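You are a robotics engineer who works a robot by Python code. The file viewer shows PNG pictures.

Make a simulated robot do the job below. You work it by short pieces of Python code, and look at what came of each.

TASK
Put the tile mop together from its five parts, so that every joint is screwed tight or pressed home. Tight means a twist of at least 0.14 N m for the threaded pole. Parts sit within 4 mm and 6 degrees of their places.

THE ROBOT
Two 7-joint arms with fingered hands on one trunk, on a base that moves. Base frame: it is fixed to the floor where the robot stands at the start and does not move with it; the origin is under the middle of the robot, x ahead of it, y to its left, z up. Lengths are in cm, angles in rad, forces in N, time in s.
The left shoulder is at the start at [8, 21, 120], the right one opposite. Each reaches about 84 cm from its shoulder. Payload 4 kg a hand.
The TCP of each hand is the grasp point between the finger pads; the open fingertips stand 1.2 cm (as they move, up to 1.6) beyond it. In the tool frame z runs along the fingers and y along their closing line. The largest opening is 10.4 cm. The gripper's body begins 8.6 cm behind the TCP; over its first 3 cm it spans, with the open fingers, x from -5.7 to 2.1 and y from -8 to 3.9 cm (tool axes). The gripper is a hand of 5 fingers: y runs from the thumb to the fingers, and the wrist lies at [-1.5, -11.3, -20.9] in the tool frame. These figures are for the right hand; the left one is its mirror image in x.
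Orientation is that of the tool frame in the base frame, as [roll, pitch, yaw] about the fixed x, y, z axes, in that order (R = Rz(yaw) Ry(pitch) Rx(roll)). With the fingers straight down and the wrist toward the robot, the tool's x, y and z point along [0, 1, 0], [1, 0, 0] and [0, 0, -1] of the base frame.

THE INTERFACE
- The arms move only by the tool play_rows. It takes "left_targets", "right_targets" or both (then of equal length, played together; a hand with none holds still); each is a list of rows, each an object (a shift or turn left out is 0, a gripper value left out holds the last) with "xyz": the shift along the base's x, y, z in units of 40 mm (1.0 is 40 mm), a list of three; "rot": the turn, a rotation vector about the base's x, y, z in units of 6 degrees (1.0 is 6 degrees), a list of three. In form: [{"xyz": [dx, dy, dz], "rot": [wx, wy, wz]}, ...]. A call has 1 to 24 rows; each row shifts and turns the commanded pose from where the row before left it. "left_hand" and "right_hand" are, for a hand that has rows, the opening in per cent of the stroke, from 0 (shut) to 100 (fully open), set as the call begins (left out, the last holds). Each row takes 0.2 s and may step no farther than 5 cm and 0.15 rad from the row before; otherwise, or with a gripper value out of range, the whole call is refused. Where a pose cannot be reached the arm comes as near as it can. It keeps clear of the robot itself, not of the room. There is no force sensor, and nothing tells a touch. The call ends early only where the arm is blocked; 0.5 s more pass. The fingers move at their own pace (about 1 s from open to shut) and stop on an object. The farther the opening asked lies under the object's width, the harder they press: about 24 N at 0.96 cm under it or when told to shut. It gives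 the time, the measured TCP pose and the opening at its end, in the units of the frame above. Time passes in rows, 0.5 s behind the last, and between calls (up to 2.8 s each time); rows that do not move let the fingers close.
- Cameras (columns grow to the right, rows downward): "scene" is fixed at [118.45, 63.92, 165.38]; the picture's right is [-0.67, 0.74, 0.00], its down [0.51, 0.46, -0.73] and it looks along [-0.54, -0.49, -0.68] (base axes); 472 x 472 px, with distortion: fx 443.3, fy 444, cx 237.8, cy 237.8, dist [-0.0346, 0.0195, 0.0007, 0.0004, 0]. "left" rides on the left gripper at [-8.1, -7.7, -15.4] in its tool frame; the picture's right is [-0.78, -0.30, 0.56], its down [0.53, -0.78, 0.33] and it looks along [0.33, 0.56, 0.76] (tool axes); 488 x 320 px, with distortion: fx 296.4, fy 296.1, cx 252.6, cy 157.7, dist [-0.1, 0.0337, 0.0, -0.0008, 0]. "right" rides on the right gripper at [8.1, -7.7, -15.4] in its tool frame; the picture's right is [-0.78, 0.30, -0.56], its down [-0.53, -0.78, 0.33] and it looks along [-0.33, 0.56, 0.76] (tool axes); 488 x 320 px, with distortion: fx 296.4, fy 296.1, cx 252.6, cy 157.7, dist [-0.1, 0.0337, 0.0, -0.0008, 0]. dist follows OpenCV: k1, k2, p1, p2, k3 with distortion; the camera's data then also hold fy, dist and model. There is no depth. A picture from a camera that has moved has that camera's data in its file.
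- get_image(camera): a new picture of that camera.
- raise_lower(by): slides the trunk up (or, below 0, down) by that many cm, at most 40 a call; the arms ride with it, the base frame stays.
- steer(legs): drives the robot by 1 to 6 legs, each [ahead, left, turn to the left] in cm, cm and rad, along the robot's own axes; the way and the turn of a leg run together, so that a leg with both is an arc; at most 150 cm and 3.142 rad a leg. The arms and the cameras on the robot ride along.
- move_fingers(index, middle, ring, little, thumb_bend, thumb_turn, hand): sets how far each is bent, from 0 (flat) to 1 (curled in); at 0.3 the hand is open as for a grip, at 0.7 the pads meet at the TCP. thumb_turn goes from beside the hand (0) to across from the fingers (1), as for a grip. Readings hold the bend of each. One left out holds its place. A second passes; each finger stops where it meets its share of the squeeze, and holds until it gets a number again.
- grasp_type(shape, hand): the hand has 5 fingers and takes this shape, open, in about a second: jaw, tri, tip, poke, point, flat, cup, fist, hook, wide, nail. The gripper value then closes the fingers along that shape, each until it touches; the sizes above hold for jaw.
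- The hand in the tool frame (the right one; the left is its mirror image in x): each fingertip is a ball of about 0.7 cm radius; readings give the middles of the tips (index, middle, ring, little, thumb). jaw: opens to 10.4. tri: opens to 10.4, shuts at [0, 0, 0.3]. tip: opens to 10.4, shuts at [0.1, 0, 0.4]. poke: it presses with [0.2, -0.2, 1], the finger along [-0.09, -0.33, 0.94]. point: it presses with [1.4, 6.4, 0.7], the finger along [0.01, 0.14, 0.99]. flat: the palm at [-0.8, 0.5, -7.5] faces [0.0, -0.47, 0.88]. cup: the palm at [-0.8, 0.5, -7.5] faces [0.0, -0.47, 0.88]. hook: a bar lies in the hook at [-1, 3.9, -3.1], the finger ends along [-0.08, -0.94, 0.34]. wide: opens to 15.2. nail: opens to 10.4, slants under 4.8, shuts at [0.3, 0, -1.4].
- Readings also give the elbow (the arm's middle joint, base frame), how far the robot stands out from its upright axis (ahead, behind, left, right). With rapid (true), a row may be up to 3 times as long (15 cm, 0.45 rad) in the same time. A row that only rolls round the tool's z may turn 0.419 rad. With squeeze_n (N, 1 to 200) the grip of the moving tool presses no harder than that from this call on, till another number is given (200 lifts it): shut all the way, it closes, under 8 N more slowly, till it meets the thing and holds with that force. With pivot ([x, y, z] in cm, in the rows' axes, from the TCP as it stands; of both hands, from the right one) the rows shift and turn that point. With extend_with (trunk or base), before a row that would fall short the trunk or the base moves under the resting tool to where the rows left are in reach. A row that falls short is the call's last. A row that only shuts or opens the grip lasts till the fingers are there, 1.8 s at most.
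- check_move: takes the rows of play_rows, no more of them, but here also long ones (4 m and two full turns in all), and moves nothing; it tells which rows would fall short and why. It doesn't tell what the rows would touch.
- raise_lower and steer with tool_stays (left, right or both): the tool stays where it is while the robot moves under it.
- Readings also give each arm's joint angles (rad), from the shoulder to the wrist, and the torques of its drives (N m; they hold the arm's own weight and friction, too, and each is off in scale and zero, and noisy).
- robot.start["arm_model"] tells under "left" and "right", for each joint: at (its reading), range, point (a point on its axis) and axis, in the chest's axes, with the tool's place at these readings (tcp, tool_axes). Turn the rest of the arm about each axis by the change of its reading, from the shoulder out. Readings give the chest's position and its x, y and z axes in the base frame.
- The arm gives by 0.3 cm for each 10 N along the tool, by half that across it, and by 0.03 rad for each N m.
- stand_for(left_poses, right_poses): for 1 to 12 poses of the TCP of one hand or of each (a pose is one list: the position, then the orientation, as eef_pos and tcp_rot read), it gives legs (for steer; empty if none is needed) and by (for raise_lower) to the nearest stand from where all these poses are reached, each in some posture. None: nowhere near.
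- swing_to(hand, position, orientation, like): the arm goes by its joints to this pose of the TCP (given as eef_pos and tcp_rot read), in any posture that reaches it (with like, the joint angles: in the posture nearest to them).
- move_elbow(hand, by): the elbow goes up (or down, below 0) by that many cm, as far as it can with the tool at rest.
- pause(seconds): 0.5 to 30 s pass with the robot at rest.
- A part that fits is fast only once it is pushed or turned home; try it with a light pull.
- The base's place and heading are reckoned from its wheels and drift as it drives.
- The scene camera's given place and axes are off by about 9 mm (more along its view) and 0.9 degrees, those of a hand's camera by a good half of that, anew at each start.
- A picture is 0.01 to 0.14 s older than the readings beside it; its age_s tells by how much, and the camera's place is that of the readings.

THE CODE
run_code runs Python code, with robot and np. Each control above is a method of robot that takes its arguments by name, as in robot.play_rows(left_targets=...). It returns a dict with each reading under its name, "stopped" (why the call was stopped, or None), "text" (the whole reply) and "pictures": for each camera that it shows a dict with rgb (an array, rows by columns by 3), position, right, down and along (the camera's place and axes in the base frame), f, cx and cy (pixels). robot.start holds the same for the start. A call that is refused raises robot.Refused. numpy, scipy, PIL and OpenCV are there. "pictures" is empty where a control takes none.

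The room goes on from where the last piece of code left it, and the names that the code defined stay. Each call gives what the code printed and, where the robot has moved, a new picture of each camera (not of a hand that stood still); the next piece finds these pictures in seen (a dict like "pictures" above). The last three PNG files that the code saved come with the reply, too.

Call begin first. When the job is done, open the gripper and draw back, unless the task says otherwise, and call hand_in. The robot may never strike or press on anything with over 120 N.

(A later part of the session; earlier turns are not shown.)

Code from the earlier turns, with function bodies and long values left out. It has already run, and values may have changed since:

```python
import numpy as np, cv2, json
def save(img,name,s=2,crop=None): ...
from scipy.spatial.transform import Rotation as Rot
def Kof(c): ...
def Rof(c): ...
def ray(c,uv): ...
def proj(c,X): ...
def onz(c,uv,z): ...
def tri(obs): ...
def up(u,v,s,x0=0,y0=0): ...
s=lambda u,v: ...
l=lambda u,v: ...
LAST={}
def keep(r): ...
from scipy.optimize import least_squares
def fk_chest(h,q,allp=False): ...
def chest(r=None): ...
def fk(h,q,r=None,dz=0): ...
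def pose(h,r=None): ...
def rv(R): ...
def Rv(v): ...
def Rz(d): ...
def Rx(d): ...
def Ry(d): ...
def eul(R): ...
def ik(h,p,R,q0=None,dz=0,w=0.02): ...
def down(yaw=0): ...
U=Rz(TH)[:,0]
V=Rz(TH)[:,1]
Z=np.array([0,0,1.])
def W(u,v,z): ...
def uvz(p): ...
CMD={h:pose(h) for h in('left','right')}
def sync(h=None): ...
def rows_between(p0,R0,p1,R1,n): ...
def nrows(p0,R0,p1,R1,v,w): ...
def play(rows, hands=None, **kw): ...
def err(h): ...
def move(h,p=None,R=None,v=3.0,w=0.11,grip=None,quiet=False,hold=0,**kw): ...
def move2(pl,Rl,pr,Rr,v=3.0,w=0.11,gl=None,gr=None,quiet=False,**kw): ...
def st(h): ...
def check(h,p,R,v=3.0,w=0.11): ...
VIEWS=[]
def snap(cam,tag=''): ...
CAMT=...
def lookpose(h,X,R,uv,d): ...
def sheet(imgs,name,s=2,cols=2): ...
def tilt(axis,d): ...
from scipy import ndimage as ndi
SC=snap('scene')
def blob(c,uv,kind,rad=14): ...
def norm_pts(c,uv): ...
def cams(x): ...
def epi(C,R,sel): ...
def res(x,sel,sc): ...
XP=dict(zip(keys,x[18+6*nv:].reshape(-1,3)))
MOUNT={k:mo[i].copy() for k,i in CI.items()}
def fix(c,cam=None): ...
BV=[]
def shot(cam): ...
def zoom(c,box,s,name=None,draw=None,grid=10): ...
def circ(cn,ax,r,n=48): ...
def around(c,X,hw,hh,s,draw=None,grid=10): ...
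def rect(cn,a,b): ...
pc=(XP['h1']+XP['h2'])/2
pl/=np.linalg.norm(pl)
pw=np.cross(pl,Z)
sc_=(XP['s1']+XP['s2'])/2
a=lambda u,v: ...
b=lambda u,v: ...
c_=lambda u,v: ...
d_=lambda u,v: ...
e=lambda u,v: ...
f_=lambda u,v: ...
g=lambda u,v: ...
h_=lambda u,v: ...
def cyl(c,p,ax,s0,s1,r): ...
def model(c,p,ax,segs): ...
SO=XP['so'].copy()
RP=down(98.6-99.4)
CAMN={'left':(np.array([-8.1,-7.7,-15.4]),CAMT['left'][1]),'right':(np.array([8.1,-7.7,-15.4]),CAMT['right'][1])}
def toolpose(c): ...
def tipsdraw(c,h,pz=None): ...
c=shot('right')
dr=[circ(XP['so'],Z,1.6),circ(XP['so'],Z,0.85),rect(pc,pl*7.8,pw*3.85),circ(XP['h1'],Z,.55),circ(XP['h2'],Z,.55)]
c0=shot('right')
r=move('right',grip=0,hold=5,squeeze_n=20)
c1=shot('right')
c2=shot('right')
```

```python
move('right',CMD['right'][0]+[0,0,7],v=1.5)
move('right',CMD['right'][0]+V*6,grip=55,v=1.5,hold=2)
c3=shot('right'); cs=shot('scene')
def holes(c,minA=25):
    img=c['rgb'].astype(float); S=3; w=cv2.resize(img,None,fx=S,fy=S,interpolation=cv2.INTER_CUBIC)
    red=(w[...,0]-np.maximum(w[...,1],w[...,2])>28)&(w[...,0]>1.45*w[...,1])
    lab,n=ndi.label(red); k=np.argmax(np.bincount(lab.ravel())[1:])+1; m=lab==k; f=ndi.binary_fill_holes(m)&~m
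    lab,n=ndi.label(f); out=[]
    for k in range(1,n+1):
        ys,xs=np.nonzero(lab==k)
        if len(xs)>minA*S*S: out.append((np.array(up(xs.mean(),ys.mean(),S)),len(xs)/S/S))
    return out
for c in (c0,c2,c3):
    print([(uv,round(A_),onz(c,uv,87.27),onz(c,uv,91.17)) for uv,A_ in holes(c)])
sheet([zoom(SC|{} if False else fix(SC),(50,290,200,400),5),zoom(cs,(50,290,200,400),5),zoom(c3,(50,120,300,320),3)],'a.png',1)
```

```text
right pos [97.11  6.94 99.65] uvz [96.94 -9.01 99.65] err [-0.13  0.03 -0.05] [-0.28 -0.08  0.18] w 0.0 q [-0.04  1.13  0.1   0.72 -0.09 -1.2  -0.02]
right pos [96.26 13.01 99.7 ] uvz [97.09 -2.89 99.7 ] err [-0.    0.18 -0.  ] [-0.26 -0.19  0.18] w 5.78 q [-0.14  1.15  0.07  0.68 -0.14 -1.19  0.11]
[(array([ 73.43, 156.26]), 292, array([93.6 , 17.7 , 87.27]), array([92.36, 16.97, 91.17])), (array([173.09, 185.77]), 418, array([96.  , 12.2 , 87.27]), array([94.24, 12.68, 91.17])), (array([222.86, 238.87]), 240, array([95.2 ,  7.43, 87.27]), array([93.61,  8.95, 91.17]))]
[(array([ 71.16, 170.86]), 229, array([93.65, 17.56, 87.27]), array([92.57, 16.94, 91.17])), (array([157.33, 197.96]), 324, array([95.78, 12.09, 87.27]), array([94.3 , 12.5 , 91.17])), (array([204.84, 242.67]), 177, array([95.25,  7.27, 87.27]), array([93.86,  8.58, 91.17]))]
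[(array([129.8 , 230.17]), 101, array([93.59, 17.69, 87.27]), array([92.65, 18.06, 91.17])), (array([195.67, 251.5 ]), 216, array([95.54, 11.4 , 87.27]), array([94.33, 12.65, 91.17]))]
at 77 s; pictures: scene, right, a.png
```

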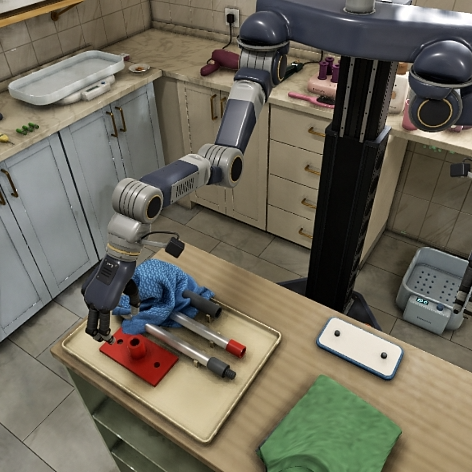

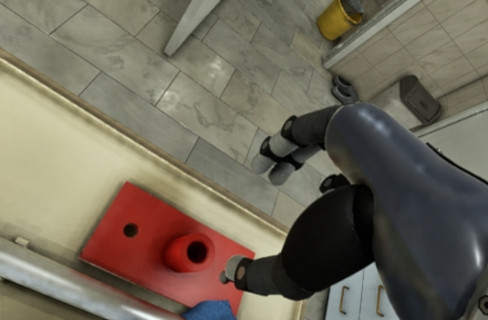

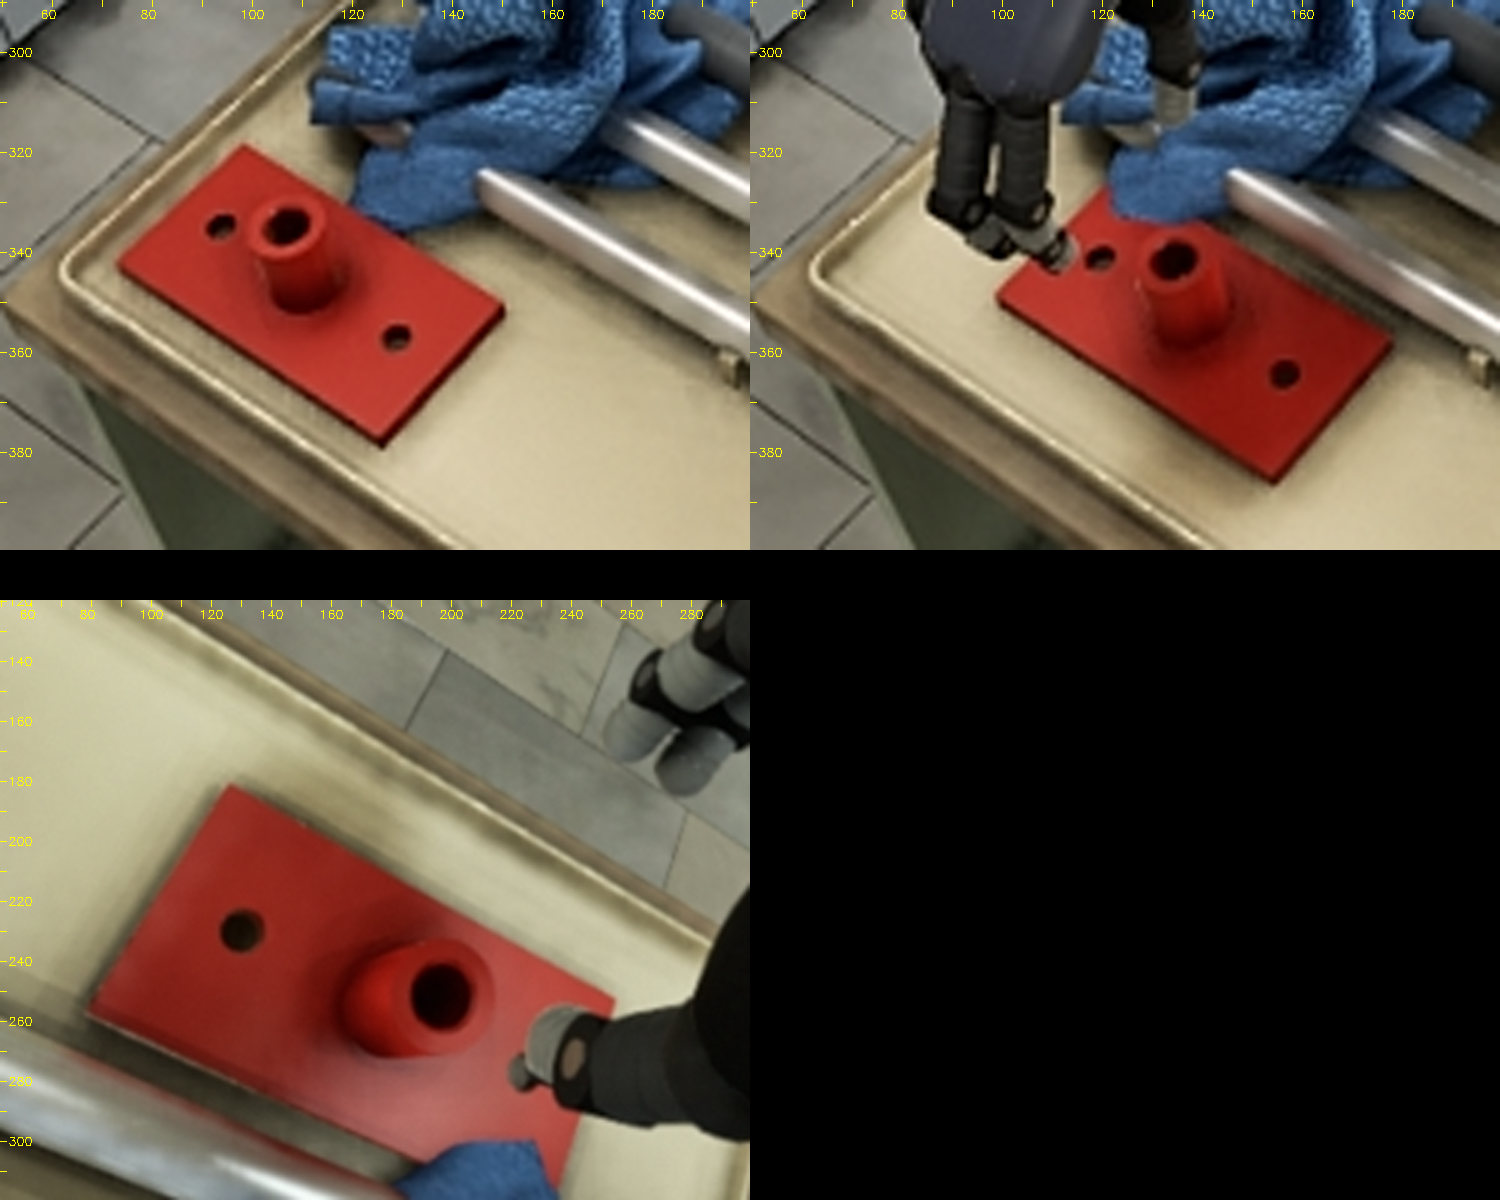

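```python
pc=np.array([94.40,12.54,87.27]); pl=Rz(98.8)[:,0]; pw=np.cross(pl,Z)
def platedraw(pc,pl,n=Z):
    pw=np.cross(pl,n); return [circ(pc+3.9*n,n,1.62),circ(pc+3.9*n,n,0.88),rect(pc,pl*7.8,pw*3.85),circ(pc+5.195*pl,n,.57),circ(pc-5.195*pl,n,.57)]
RP=down(98.8-99.4)
move('right',np.r_[pc[:2],93.5],RP,v=1.5,grip=48)
c0=shot('right'); hs=holes(c0); print([(onz(c0,uv,87.27),onz(c0,uv,91.17)) for uv,A_ in hs])
ok=min(np.linalg.norm(onz(c0,uv,87.27)-(pc+5.195*pl)) for uv,A_ in hs)<0.4
if ok:
    move('right',np.r_[pc[:2],89.75],RP,v=1)
    c1=shot('right'); hs=holes(c1); print([(onz(c1,uv,87.27),onz(c1,uv,91.17)) for uv,A_ in hs])
    if min(np.linalg.norm(onz(c1,uv,87.27)-(pc+5.195*pl)) for uv,A_ in hs)<0.4:
        r=move('right',grip=0,hold=5,squeeze_n=20); print(r['right_fingertips'])
    c2=shot('right')
    sheet([zoom(c,(100,90,360,290),3,None,platedraw(pc,pl)+tipsdraw(c,'right')) for c in (c0,c1,c2)],'a.png',1)
```

```text
right pos [94.25 12.62 93.46] uvz [95.05 -2.94 93.46] err [-0.15  0.08 -0.04] [-0.15 -0.17 -0.02] w 4.95 q [-0.15  0.99  0.07  0.76 -0.14 -1.11  0.12]
[(array([93.79, 17.72, 87.27]), array([92.24, 18.14, 91.17])), (array([96.67, 11.05, 87.27]), array([94.61, 12.67, 91.17]))]
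right pos [94.38 12.69 89.62] uvz [95.19 -2.9  89.62] err [-0.02  0.15 -0.13] [-0.28 -0.08 -0.02] w 4.95 q [-0.15  0.96  0.07  0.69 -0.14 -1.    0.13]
[(array([93.64, 17.66, 87.27]), array([91.8 , 18.16, 91.17])), (array([97.08, 10.67, 87.27]), array([94.48, 12.69, 91.17])), (array([93.36, 11.06, 87.27]), array([91.57, 13.  , 91.17]))]
right pos [94.34 12.68 89.64] uvz [95.14 -2.9  89.64] err [-0.06  0.14 -0.11] [-0.28 -0.08 -0.02] w 2.31 q [-0.15  0.96  0.07  0.69 -0.14 -1.01  0.13]
[[0.93, 1.61, 0.43], [-0.9, 1.95, 0.36], [-2.54, -0.6, -6.46], [-3.61, -0.65, -6.9], [-0.03, -2.15, 0.29]]
at 82 s; pictures: scene, right, a.png
```

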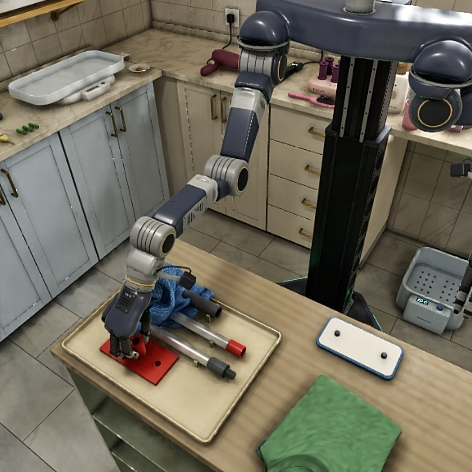

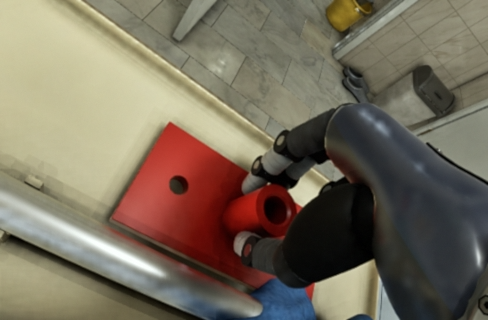

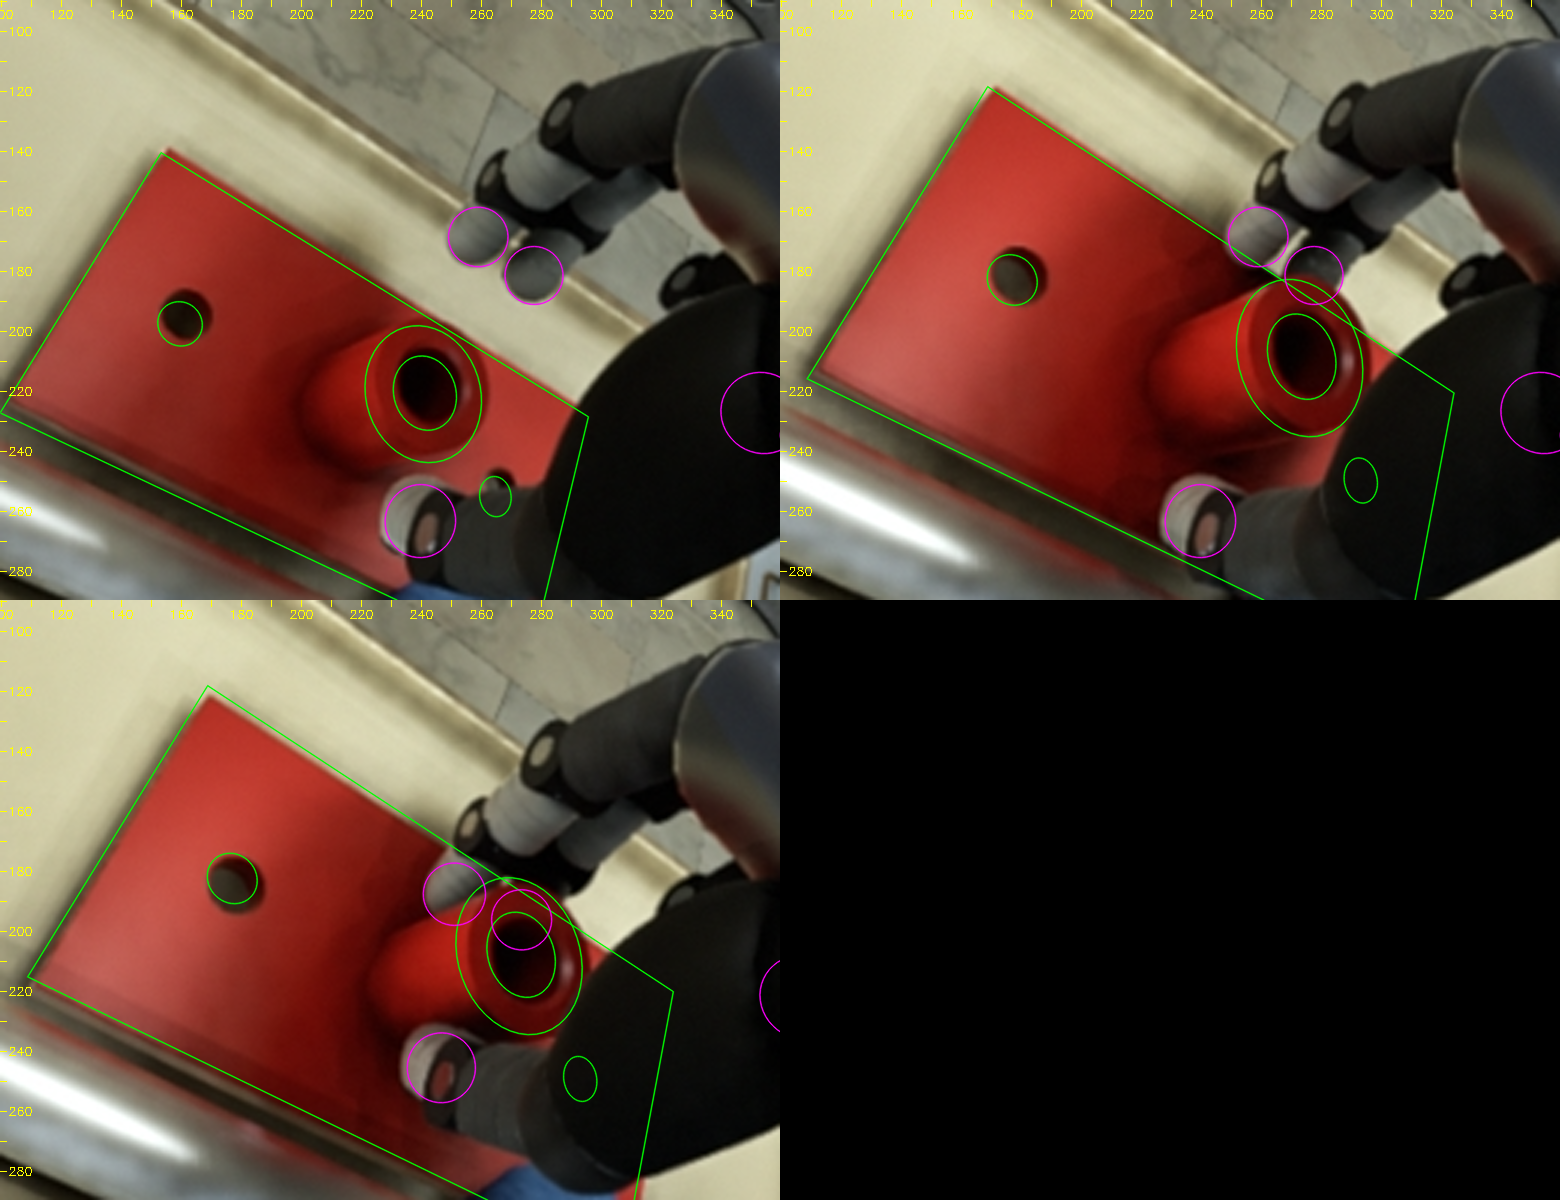

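```python
p=CMD['right'][0]
move('right',p+U*1.2+V*1+Z*0.4,v=0.5,quiet=True)
move('right',p+U*1.8+V*5+Z*1.0,v=1,quiet=True)
move('right',p+U*1.5+V*7+Z*11,v=1.5)
c1=shot('right'); print(LAST['right_fingertips'])
move('left',W(62,56,108),down(0))
move('right',W(72,20,102),RP,v=2.5)
c2=shot('right'); print(LAST['right_fingertips'])
```

```text
right pos [ 94.66  19.76 100.67] uvz [ 96.62   4.03 100.67] err [-0.08  0.07 -0.08] [-0.16 -0.06  0.04] w 2.0 q [-0.26  1.2   0.04  0.61 -0.2  -1.19  0.25]
[[1.05, 1.52, 0.43], [-0.98, 1.72, 0.34], [-2.48, -0.47, -6.6], [-3.72, -0.57, -7.09], [-0.03, -2.15, 0.29]]
left pos [ 52.07  65.29 108.03] uvz [ 62.03  55.91 108.03] err [ 0.05 -0.08  0.03] [-0.25  0.11 -0.34] w 10.37 q [ 1.85  1.68 -1.48  1.84  1.71 -0.98 -0.01]
right pos [ 67.8   31.57 101.85] uvz [ 72.05  20.07 101.85] err [ 0.03  0.08 -0.15] [0.03 0.21 0.04] w 2.01 q [-0.73  0.79 -0.08  1.47 -0.4  -1.76  0.63]
[[0.79, 1.64, 0.36], [-0.76, 1.76, 0.28], [-2.48, -0.47, -6.6], [-3.72, -0.57, -7.09], [-0.03, -2.15, 0.29]]
at 91 s; pictures: scene, right, left
```

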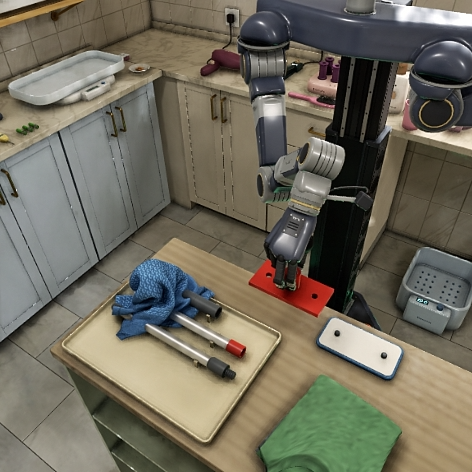

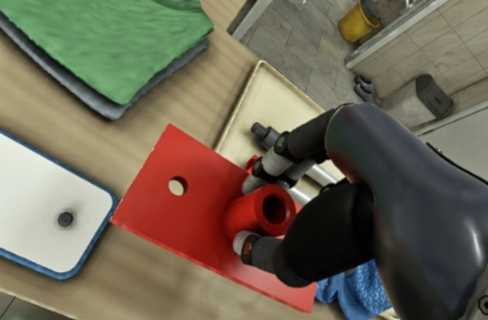

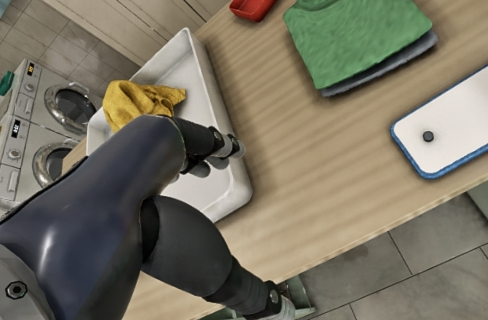

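```python
R=tilt(U,-30)@down(-30); p=lookpose('left',[62.4,46.4,89],R,(340,160),38); print(uvz(p)); move('left',p,R)
cl0=shot('left'); cr0=shot('right'); cs0=shot('scene')
for c in (cl0,cr0,cs0):
    for k in('s1','s2'):
        b=blob(c,proj(c,XP[k])[0],'stud',18)
        if b is not None: print(c['cam'],k,onz(c,b,87.37)-XP[k])
move('right',np.r_[sc_[:2],95],RP,v=2)
cl=shot('left'); cr=shot('right'); cs=shot('scene')
p,R=toolpose(cr); ppc=p+R@[0,-.15,2.45]; ppl=R[:,0]
sheet([around(c,ppc,120,90,3.3,platedraw(ppc,ppl)+[XP['s1'],XP['s2']]) for c in(cl,cr,cs)],'a.png',1)
```

```text
[ 63.42  52.03 100.84]
left pos [ 54.    61.53 100.93] uvz [ 63.32  51.88 100.93] err [-0.07 -0.16  0.09] [-0.06 -0.12 -0.27] w 10.37 q [ 1.68  1.21 -1.45  1.33  2.17 -1.35 -0.85]
left s1 [0.05 0.04 0.01]
left s2 [ 0.04  0.05 -0.01]
right s1 [-0.12 -0.11  0.01]
scene s1 [ 0.02 -0.    0.01]
scene s2 [-0.04  0.   -0.01]
right pos [62.1  46.58 94.84] uvz [68.87 35.81 94.84] err [-0.26  0.19 -0.16] [-0.09  0.19  0.04] w 2.0 q [-0.98  0.98 -0.13  0.85 -0.45 -1.5   1.04]
at 95 s; pictures: scene, right, left, a.png
```

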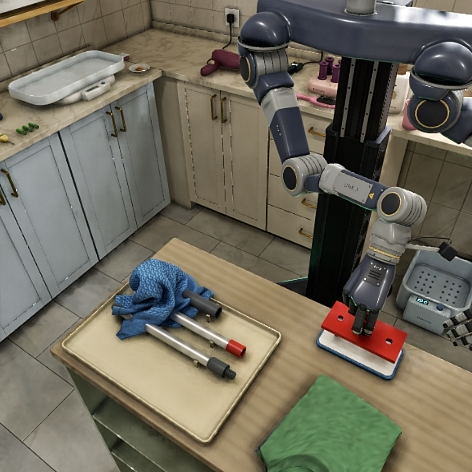

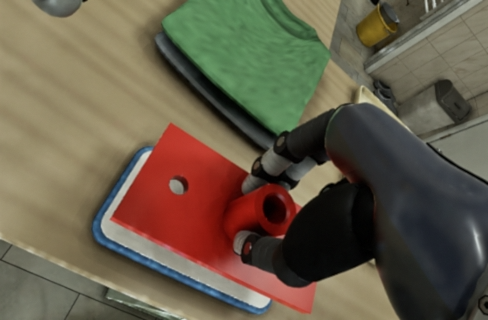

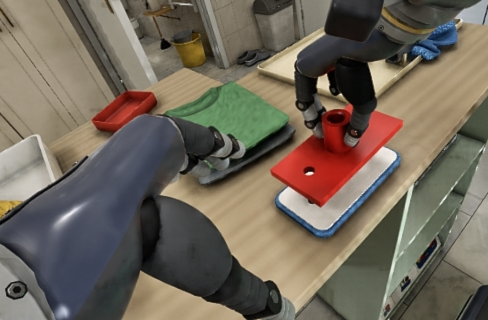

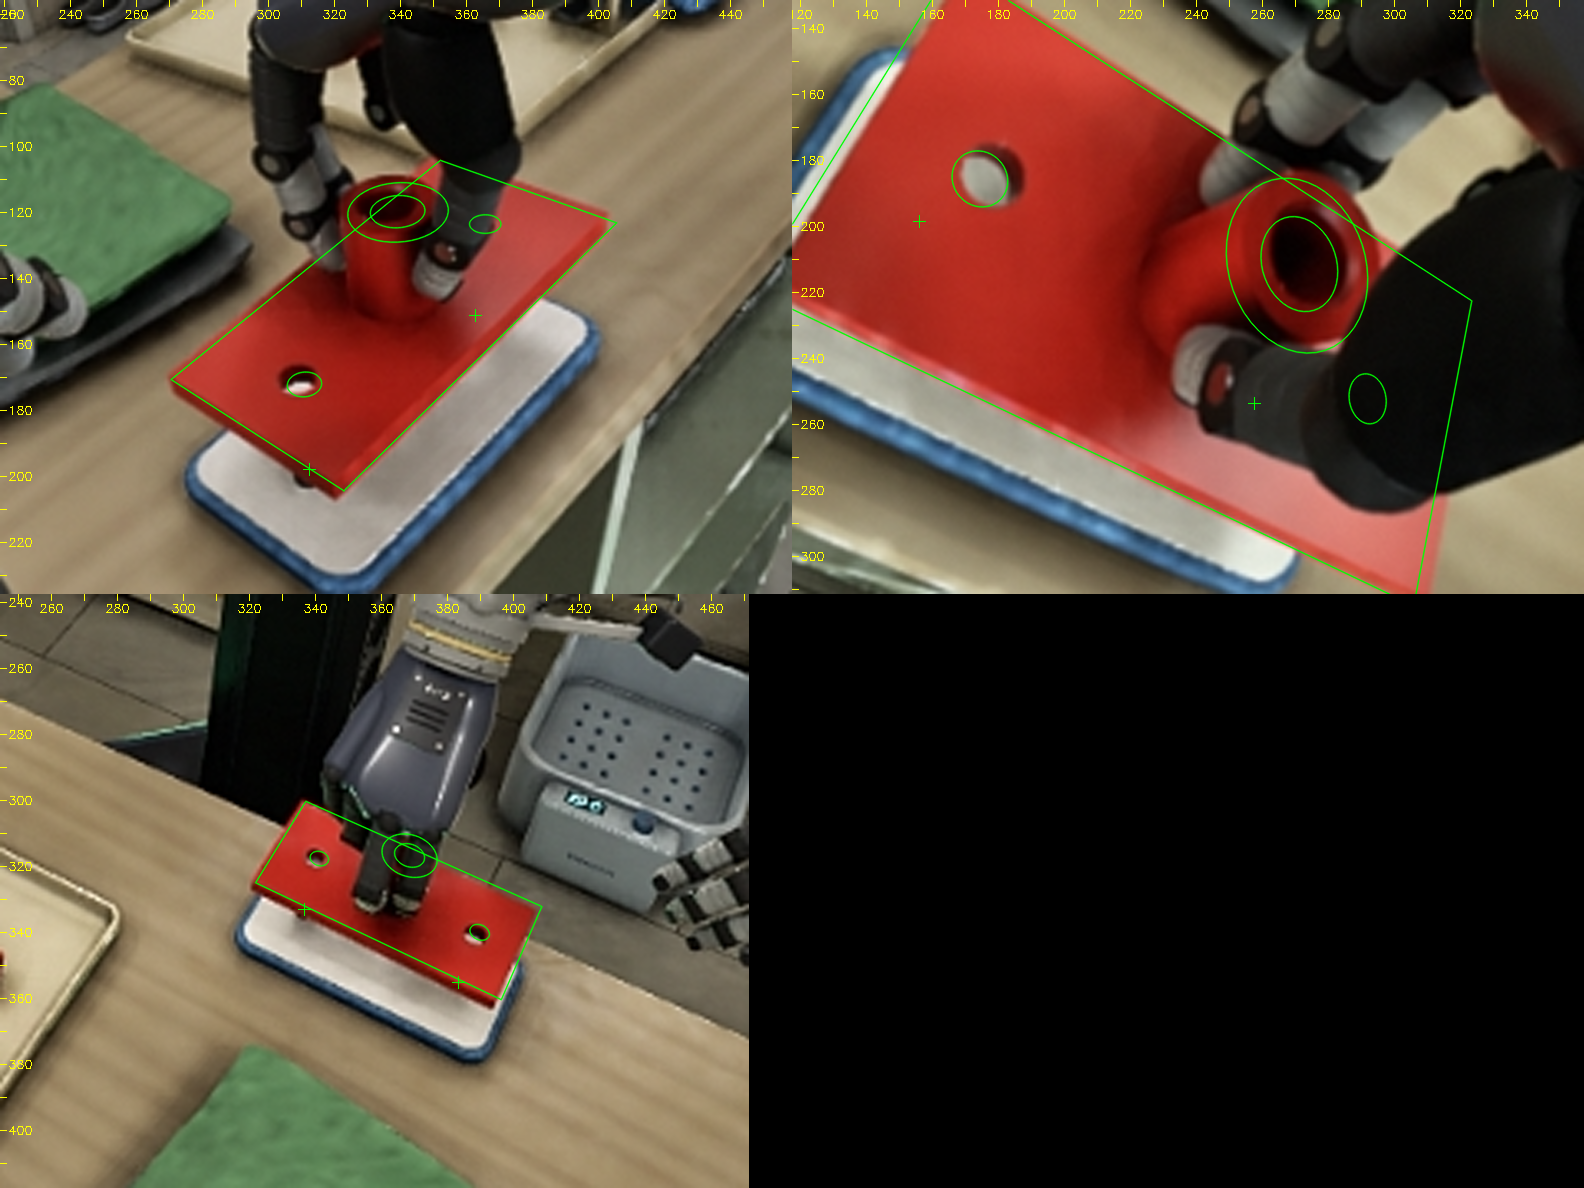

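```python
def samp(ch,uv): return ndi.map_coordinates(ch,[uv[...,1],uv[...,0]],order=1,mode='nearest')
def edgefit(views,modelf,x0,chan,rng=(5,3,2),prior=None,minstep=25,sign=1,verbose=True):
    # modelf(x,c)-> (N,3) points, (N,3) points displaced outward ; chan(c) bright inside (sign=1) or any (sign=0)
    x=np.array(x0,float); chs=[chan(c) for c in views]
    for rg in rng:
        T=[]
        for c,ch in zip(views,chs):
            X,Xo=modelf(x,c); uv=proj(c,X); n=proj(c,Xo)-uv; n/=np.linalg.norm(n,axis=1,keepdims=True)+1e-9
            ts=np.arange(-rg-1,rg+1.01,.25); pr=samp(ch,uv[:,None,:]+ts[None,:,None]*n[:,None,:])
            g=ndi.gaussian_filter1d(pr,2.5,axis=1,order=1,mode='nearest')*-4; g=np.abs(g) if sign==0 else g*sign
            k=np.argmax(g[:,4:-4],1)+4; gm=g[np.arange(len(k)),k]
            H,Wd=ch.shape; ok=(gm>minstep/3)&(k>4)&(k<len(ts)-5)&(uv[:,0]>2)&(uv[:,1]>2)&(uv[:,0]<Wd-3)&(uv[:,1]<H-3)
            i=np.arange(len(k)); den=g[i,k-1]-2*gm+g[i,k+1]; off=np.where(np.abs(den)>1e-9,.5*(g[i,k-1]-g[i,k+1])/(den+1e-12),0)
            T.append((uv+(ts[k]+.25*np.clip(off,-1,1))[:,None]*n,n,ok))
        def f(y):
            o=[(((proj(c,modelf(y,c)[0])-t)*n).sum(1))[ok] for c,(t,n,ok) in zip(views,T)]
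            if prior is not None: o.append((y-x0)/np.array(prior)*0.5)
            return np.concatenate(o)
        x=least_squares(f,x,loss='cauchy',f_scale=0.5,diff_step=None,x_scale=0.1).x
    if verbose:
        for c,(t,n,ok) in zip(views,T):
            e_=((proj(c,modelf(x,c)[0])-t)*n).sum(1)[ok]; print(c['cam'],ok.sum(),'/',len(ok),'med|e|',np.median(np.abs(e_)).round(2) if ok.any() else None,end='; ')
        print()
    return x
def redch(c):
    i=c['rgb'].astype(float); return 255*np.clip((i[...,0]-i[...,1])/(i[...,0]+i[...,1]+30),0,0.4)
def plate_model(x,c):
    cn=x[:3]; R=Rz(x[5])@Rx(x[3])@Ry(x[4]); a,b,n=R.T; L,Wd,t=x[6:9]; P_=[];Q=[]
    w=c['position']-cn
    for e1,e2,h1,h2 in((a,b,L,Wd),(-a,b,L,Wd),(b,a,Wd,L),(-b,a,Wd,L)):
        dz=-t if (w@e1>h1) else 0
        s_=np.linspace(-.92,.92,int(h2*5)); X=cn+e1*h1+np.outer(s_*h2,e2)+n*dz; P_.append(X);Q.append(X+.05*e1)
    return np.vstack(P_),np.vstack(Q)
def plate_holes(x):
    R=Rz(x[5])@Rx(x[3])@Ry(x[4]); return x[:3]+5.195*R[:,0],x[:3]-5.195*R[:,0],R
x0=np.r_[ppc,0,0,98.8,7.8,3.85,.7]
xp=edgefit([cl,cr,cs],plate_model,x0,redch,prior=[1,1,1,5,5,5,.3,.3,.3]); print(xp, 'target',sc_,98.66)
hA,hB,Rp_=plate_holes(xp); print(hA-XP['s2'],hB-XP['s1'])
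sheet([around(c,ppc,120,90,3.3,platedraw(xp[:3],Rp_[:,0],Rp_[:,2])) for c in(cl,cr,cs)],'a.png',1)
```

```text
Traceback (most recent call last):
  File "code24", line 38, in <module>
    xp=edgefit([cl,cr,cs],plate_model,x0,redch,prior=[1,1,1,5,5,5,.3,.3,.3]); print(xp, 'target',sc_,98.66)
  File "code24", line 20, in edgefit
    x=least_squares(f,x,loss='cauchy',f_scale=0.5,diff_step=None,x_scale=0.1).x
      ~~~~~~~~~~~~~^^^^^^^^^^^^^^^^^^^^^^^^^^^^^^^^^^^^^^^^^^^^^^^^^^^^^^^^^^
  File "code24", line 17, in f
    o=[(((proj(c,modelf(y,c)[0])-t)*n).sum(1))[ok] for c,(t,n,ok) in zip(views,T)]
          ~~~~~~~~~~~~~~~~~~~~~~^~
ValueError: operands could not be broadcast together with shapes (206,2) (116,2)
at 95 s; pictures: none, as the robot has not moved
```

```python
def plate_model(x,c):
    cn=x[:3]; R=Rz(x[5])@Rx(x[3])@Ry(x[4]); a,b,n=R.T; L,Wd,t=x[6:9]; P_=[];Q=[]
    w=c['position']-cn
    for e1,e2,h1,h2,N in((a,b,L,Wd,20),(-a,b,L,Wd,20),(b,a,Wd,L,40),(-b,a,Wd,L,40)):
        dz=-t if (w@e1>h1) else 0
        s_=np.linspace(-.92,.92,N); X=cn+e1*h1+np.outer(s_*h2,e2)+n*dz; P_.append(X);Q.append(X+.05*e1)
    return np.vstack(P_),np.vstack(Q)
xp=edgefit([cl,cr,cs],plate_model,x0,redch,prior=[1,1,1,5,5,5,.3,.3,.3]); print(xp, 'target',sc_,98.66)
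hA,hB,Rp_=plate_holes(xp); print(hA-XP['s2'],hB-XP['s1'])
xq=edgefit([cl,cr],plate_model,x0,redch,prior=[1,1,1,5,5,5,.3,.3,.3]); print(xq)
sheet([around(c,ppc,120,90,3.3,platedraw(xp[:3],Rp_[:,0],Rp_[:,2])) for c in(cl,cr,cs)],'a.png',1)
```

```text
left 70 / 120 med|e| 0.58; right 91 / 120 med|e| 0.18; scene 101 / 120 med|e| 0.13; 
[62.23 46.21 92.24  2.17  1.06 98.31  7.82  3.96  0.34] target [62.36 46.39 87.37] 98.66
[-0.1  -0.18  4.77] [-0.16 -0.19  4.98]
left 86 / 120 med|e| 0.24; right 88 / 120 med|e| 0.25; 
[61.66 47.22 94.24  6.31  2.53 97.18  6.88  3.2   2.78]
at 95 s; pictures: a.png
```

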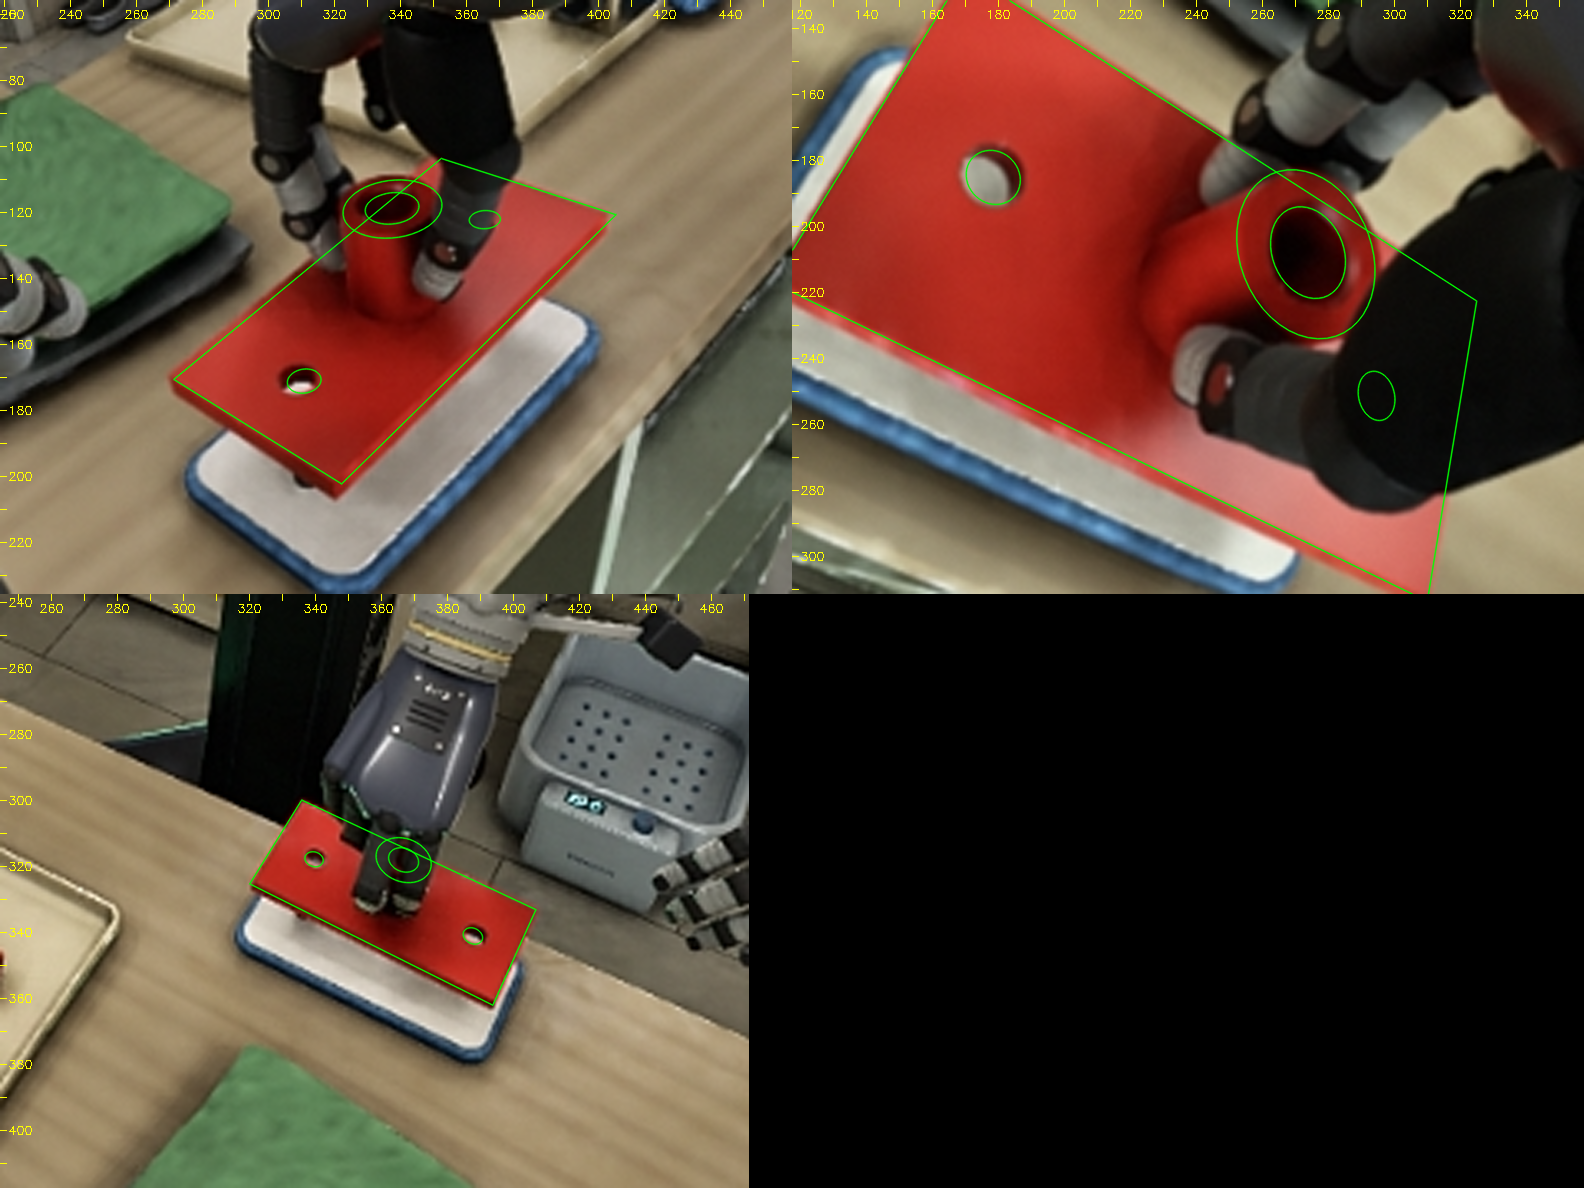

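```python
def redch(c):
    i=c['rgb'].astype(float); return i[...,0]-i[...,1]
def plate_top(x,c):
    y=np.r_[x[:3],0,0,x[3],x[4],x[5],0]; return plate_model(y,c)
xt=edgefit([BV[i] for i in (7,9,10,11,12,13,14,16)],plate_top,[97.23,6.91,87.27,98.6,7.8,3.85],redch); print(xt)
def lum(c): return c['rgb'].astype(float).mean(2)
DIM=[xt[4],xt[5]]
for t in (0.4,0.5,0.6,0.7):
    def pm(x,c):
        A_,B_=plate_model(np.r_[x,DIM,t],c); R=Rz(x[5])@Rx(x[3])@Ry(x[4])
        return A_,B_
    xp=edgefit([cl,cr,cs],pm,x0[:6],redch); print(t,xp)
print(np.degrees(rv(toolpose(cr)[1]@RP.T)),toolpose(cr)[0],CMD['right'][0])
```

```text
left 109 / 120 med|e| 0.14; left 98 / 120 med|e| 0.15; right 115 / 120 med|e| 0.12; right 110 / 120 med|e| 0.09; right 115 / 120 med|e| 0.21; right 92 / 120 med|e| 0.16; right 109 / 120 med|e| 0.09; right 89 / 120 med|e| 0.14; 
[97.26  6.9  87.21 98.49  7.8   3.81]
left 76 / 120 med|e| 0.4; right 88 / 120 med|e| 0.26; scene 104 / 120 med|e| 0.38; 
0.4 [62.12 46.24 92.42 -0.45  1.13 98.42]
left 76 / 120 med|e| 0.57; right 87 / 120 med|e| 0.38; scene 105 / 120 med|e| 0.4; 
0.5 [62.17 46.24 92.39  0.45  1.09 98.35]
left 86 / 120 med|e| 0.77; right 88 / 120 med|e| 0.41; scene 105 / 120 med|e| 0.21; 
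0.6 [62.19 46.24 92.39  1.02  1.   98.29]
left 98 / 120 med|e| 1.14; right 88 / 120 med|e| 0.25; scene 104 / 120 med|e| 0.18; 
0.7 [62.18 46.25 92.4   0.59  1.07 98.35]
[0.01 0.16 0.01] [62.11 46.46 94.83] [62.36 46.39 95.  ]
at 95 s; pictures: none, as the robot has not moved
```

```python
Rn=Rz(0.3)@Rv(-np.radians(0.8)*Rz(98.4)[:,1])@RP
move('right',CMD['right'][0]+[.19,.15,-3.6],Rn,v=1,hold=1)
cl=shot('left'); cr=shot('right'); cs=shot('scene')
t=.55
xp=edgefit([cl,cr,cs],pm,[62.36,46.39,88.8,0,0,98.66],redch); print(xp)
hA,hB,Rp_=plate_holes(xp); print(hA-XP['s2'],hB-XP['s1'])
stud=lambda:[(circ(XP[k]+[0,0,.35],Z,.5),(0,255,255)) for k in('s1','s2')]
sheet([around(cl,sc_,80,70,5,platedraw(xp[:3],Rp_[:,0],Rp_[:,2])+stud()),around(cr,XP['s2'],80,70,5,platedraw(xp[:3],Rp_[:,0],Rp_[:,2])+stud()),around(cs,sc_,50,44,8,platedraw(xp[:3],Rp_[:,0],Rp_[:,2])+stud()),around(cr,XP['s2'],27,23,15)],'a.png',1)
```

```text
right pos [62.55 46.62 91.18] uvz [69.32 35.78 91.18] err [-0.    0.08 -0.22] [ 0.07 -0.08  0.14] w 2.01 q [-0.97  0.94 -0.14  0.8  -0.45 -1.4   1.08]
left 95 / 120 med|e| 0.46; right 86 / 120 med|e| 0.63; scene 105 / 120 med|e| 0.18; 
[ 62.48  46.43  88.83   0.48   0.14 100.35]
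[-0.03  0.01  1.44] [0.27 0.06 1.48]
at 96 s; pictures: scene, right, a.png
```

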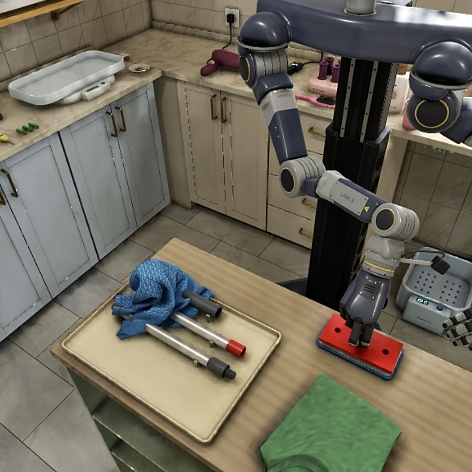

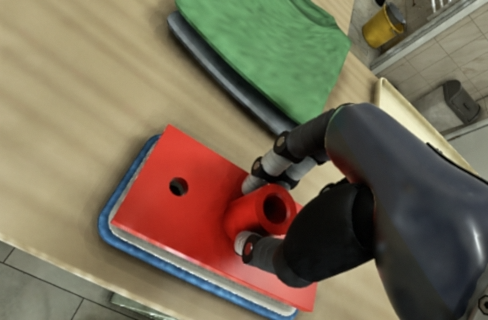

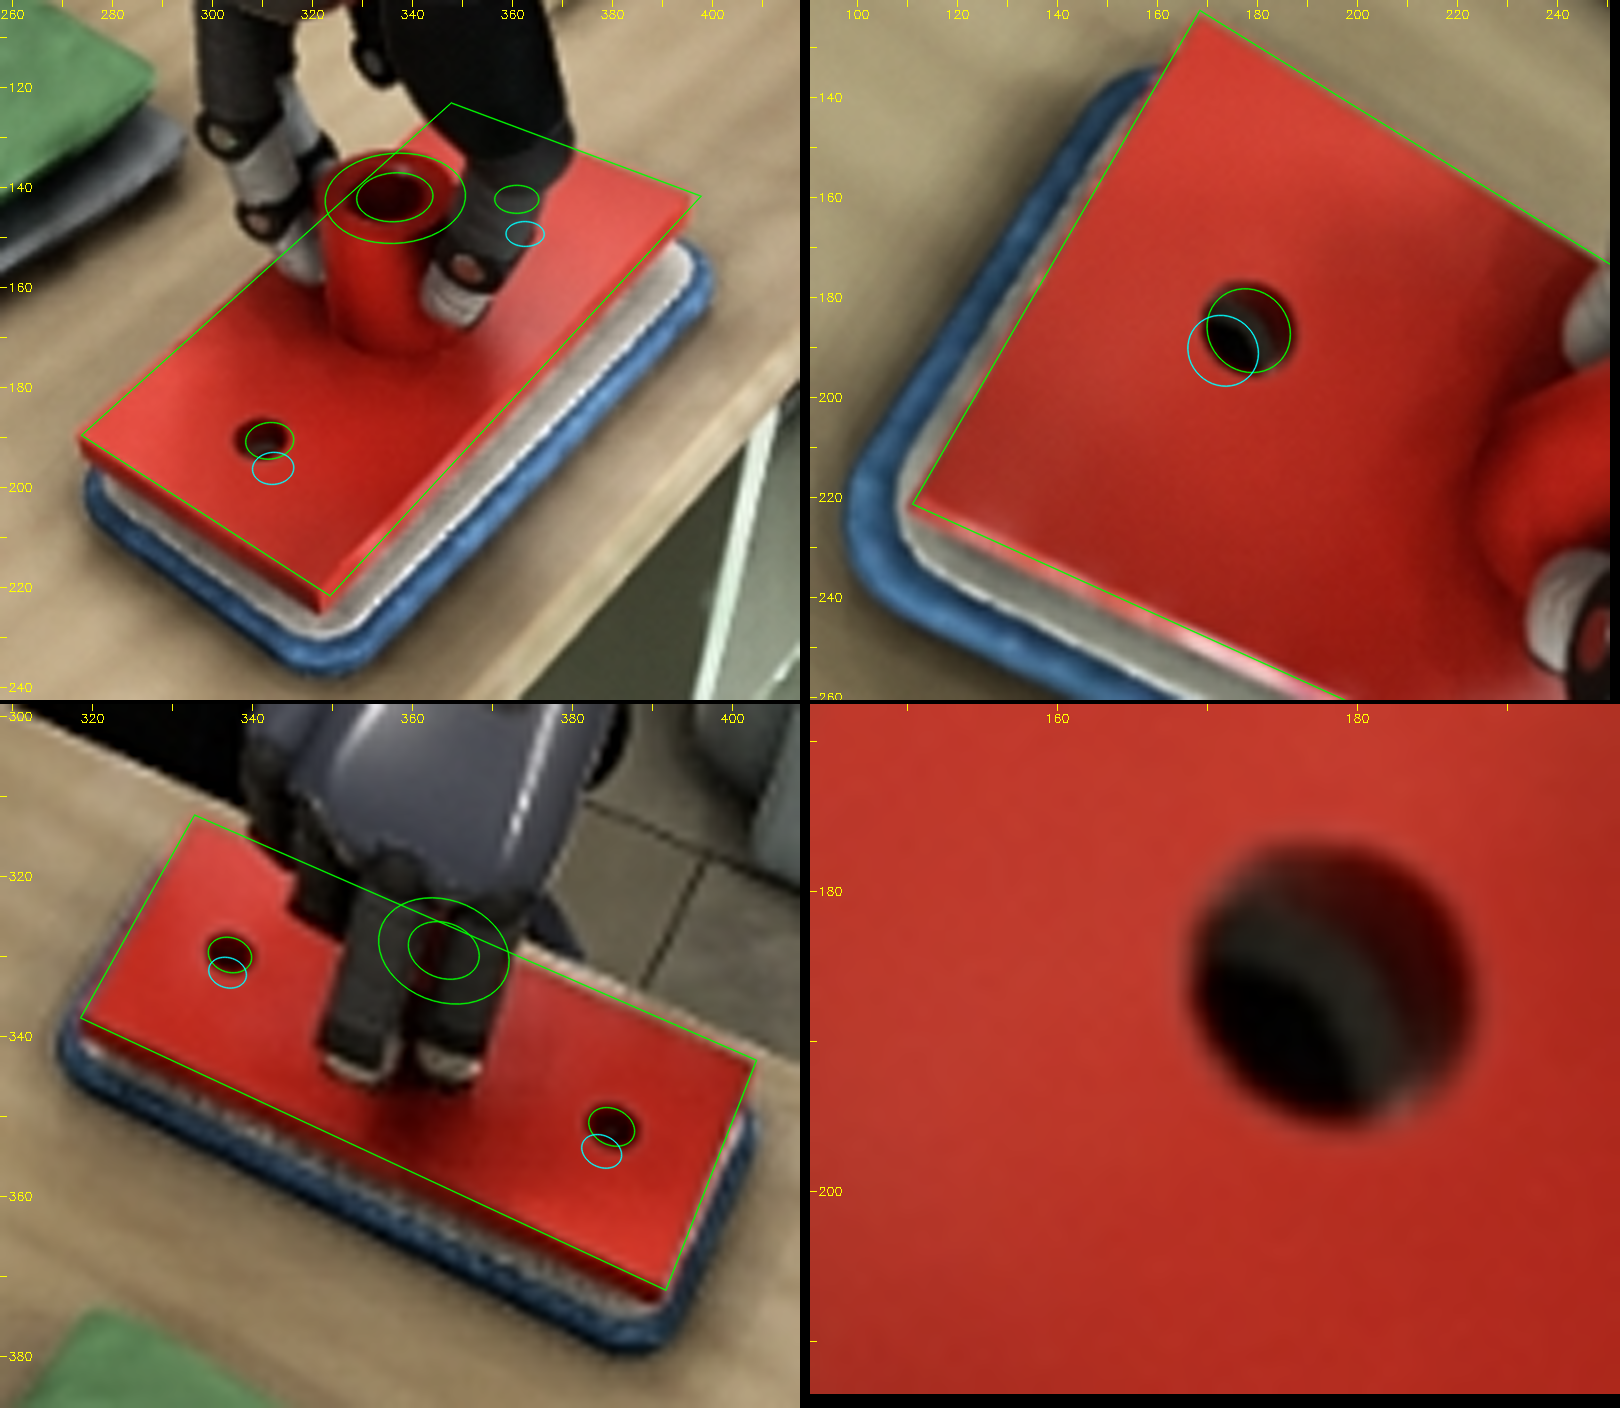

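```python
def tq(h): return np.array(LAST[h+'_joint torques'])
def platecheck(g,name='a.png'):
    global cl,cr,cs,xp
    cl=shot('left'); cr=shot('right'); cs=shot('scene')
    xp=edgefit([cl,cr,cs],pm,g,redch); hA,hB,Rp_=plate_holes(xp); print(xp,hA-XP['s2'],hB-XP['s1'],tq('right'))
    if name: sheet([around(cl,sc_,80,70,5),around(cr,XP['s2'],80,70,5),around(cs,sc_,50,44,8),around(cr,XP['s2'],27,23,15)],name,1)
move('right',CMD['right'][0]+[-.12,-.03,-0.2],Rz(-1.6)@CMD['right'][1],v=1,hold=1)
platecheck([62.36,46.39,88.6,0,0,98.66])
```

```text
right pos [62.38 46.53 91.08] uvz [69.14 35.72 91.08] err [-0.05  0.02 -0.12] [-0.18  0.07 -0.1 ] w 2.01 q [-0.98  0.94 -0.14  0.78 -0.46 -1.41  1.12]
left 95 / 120 med|e| 0.18; right 61 / 120 med|e| 0.14; scene 104 / 120 med|e| 0.11; 
[62.32 46.42 88.65 -0.17 -0.04 98.71] [-0.04  0.03  1.27] [-0.04  0.03  1.28] [ 0.39 17.49 -0.18  6.27 -0.88  0.42  0.04]
at 97 s; pictures: scene, a.png
```

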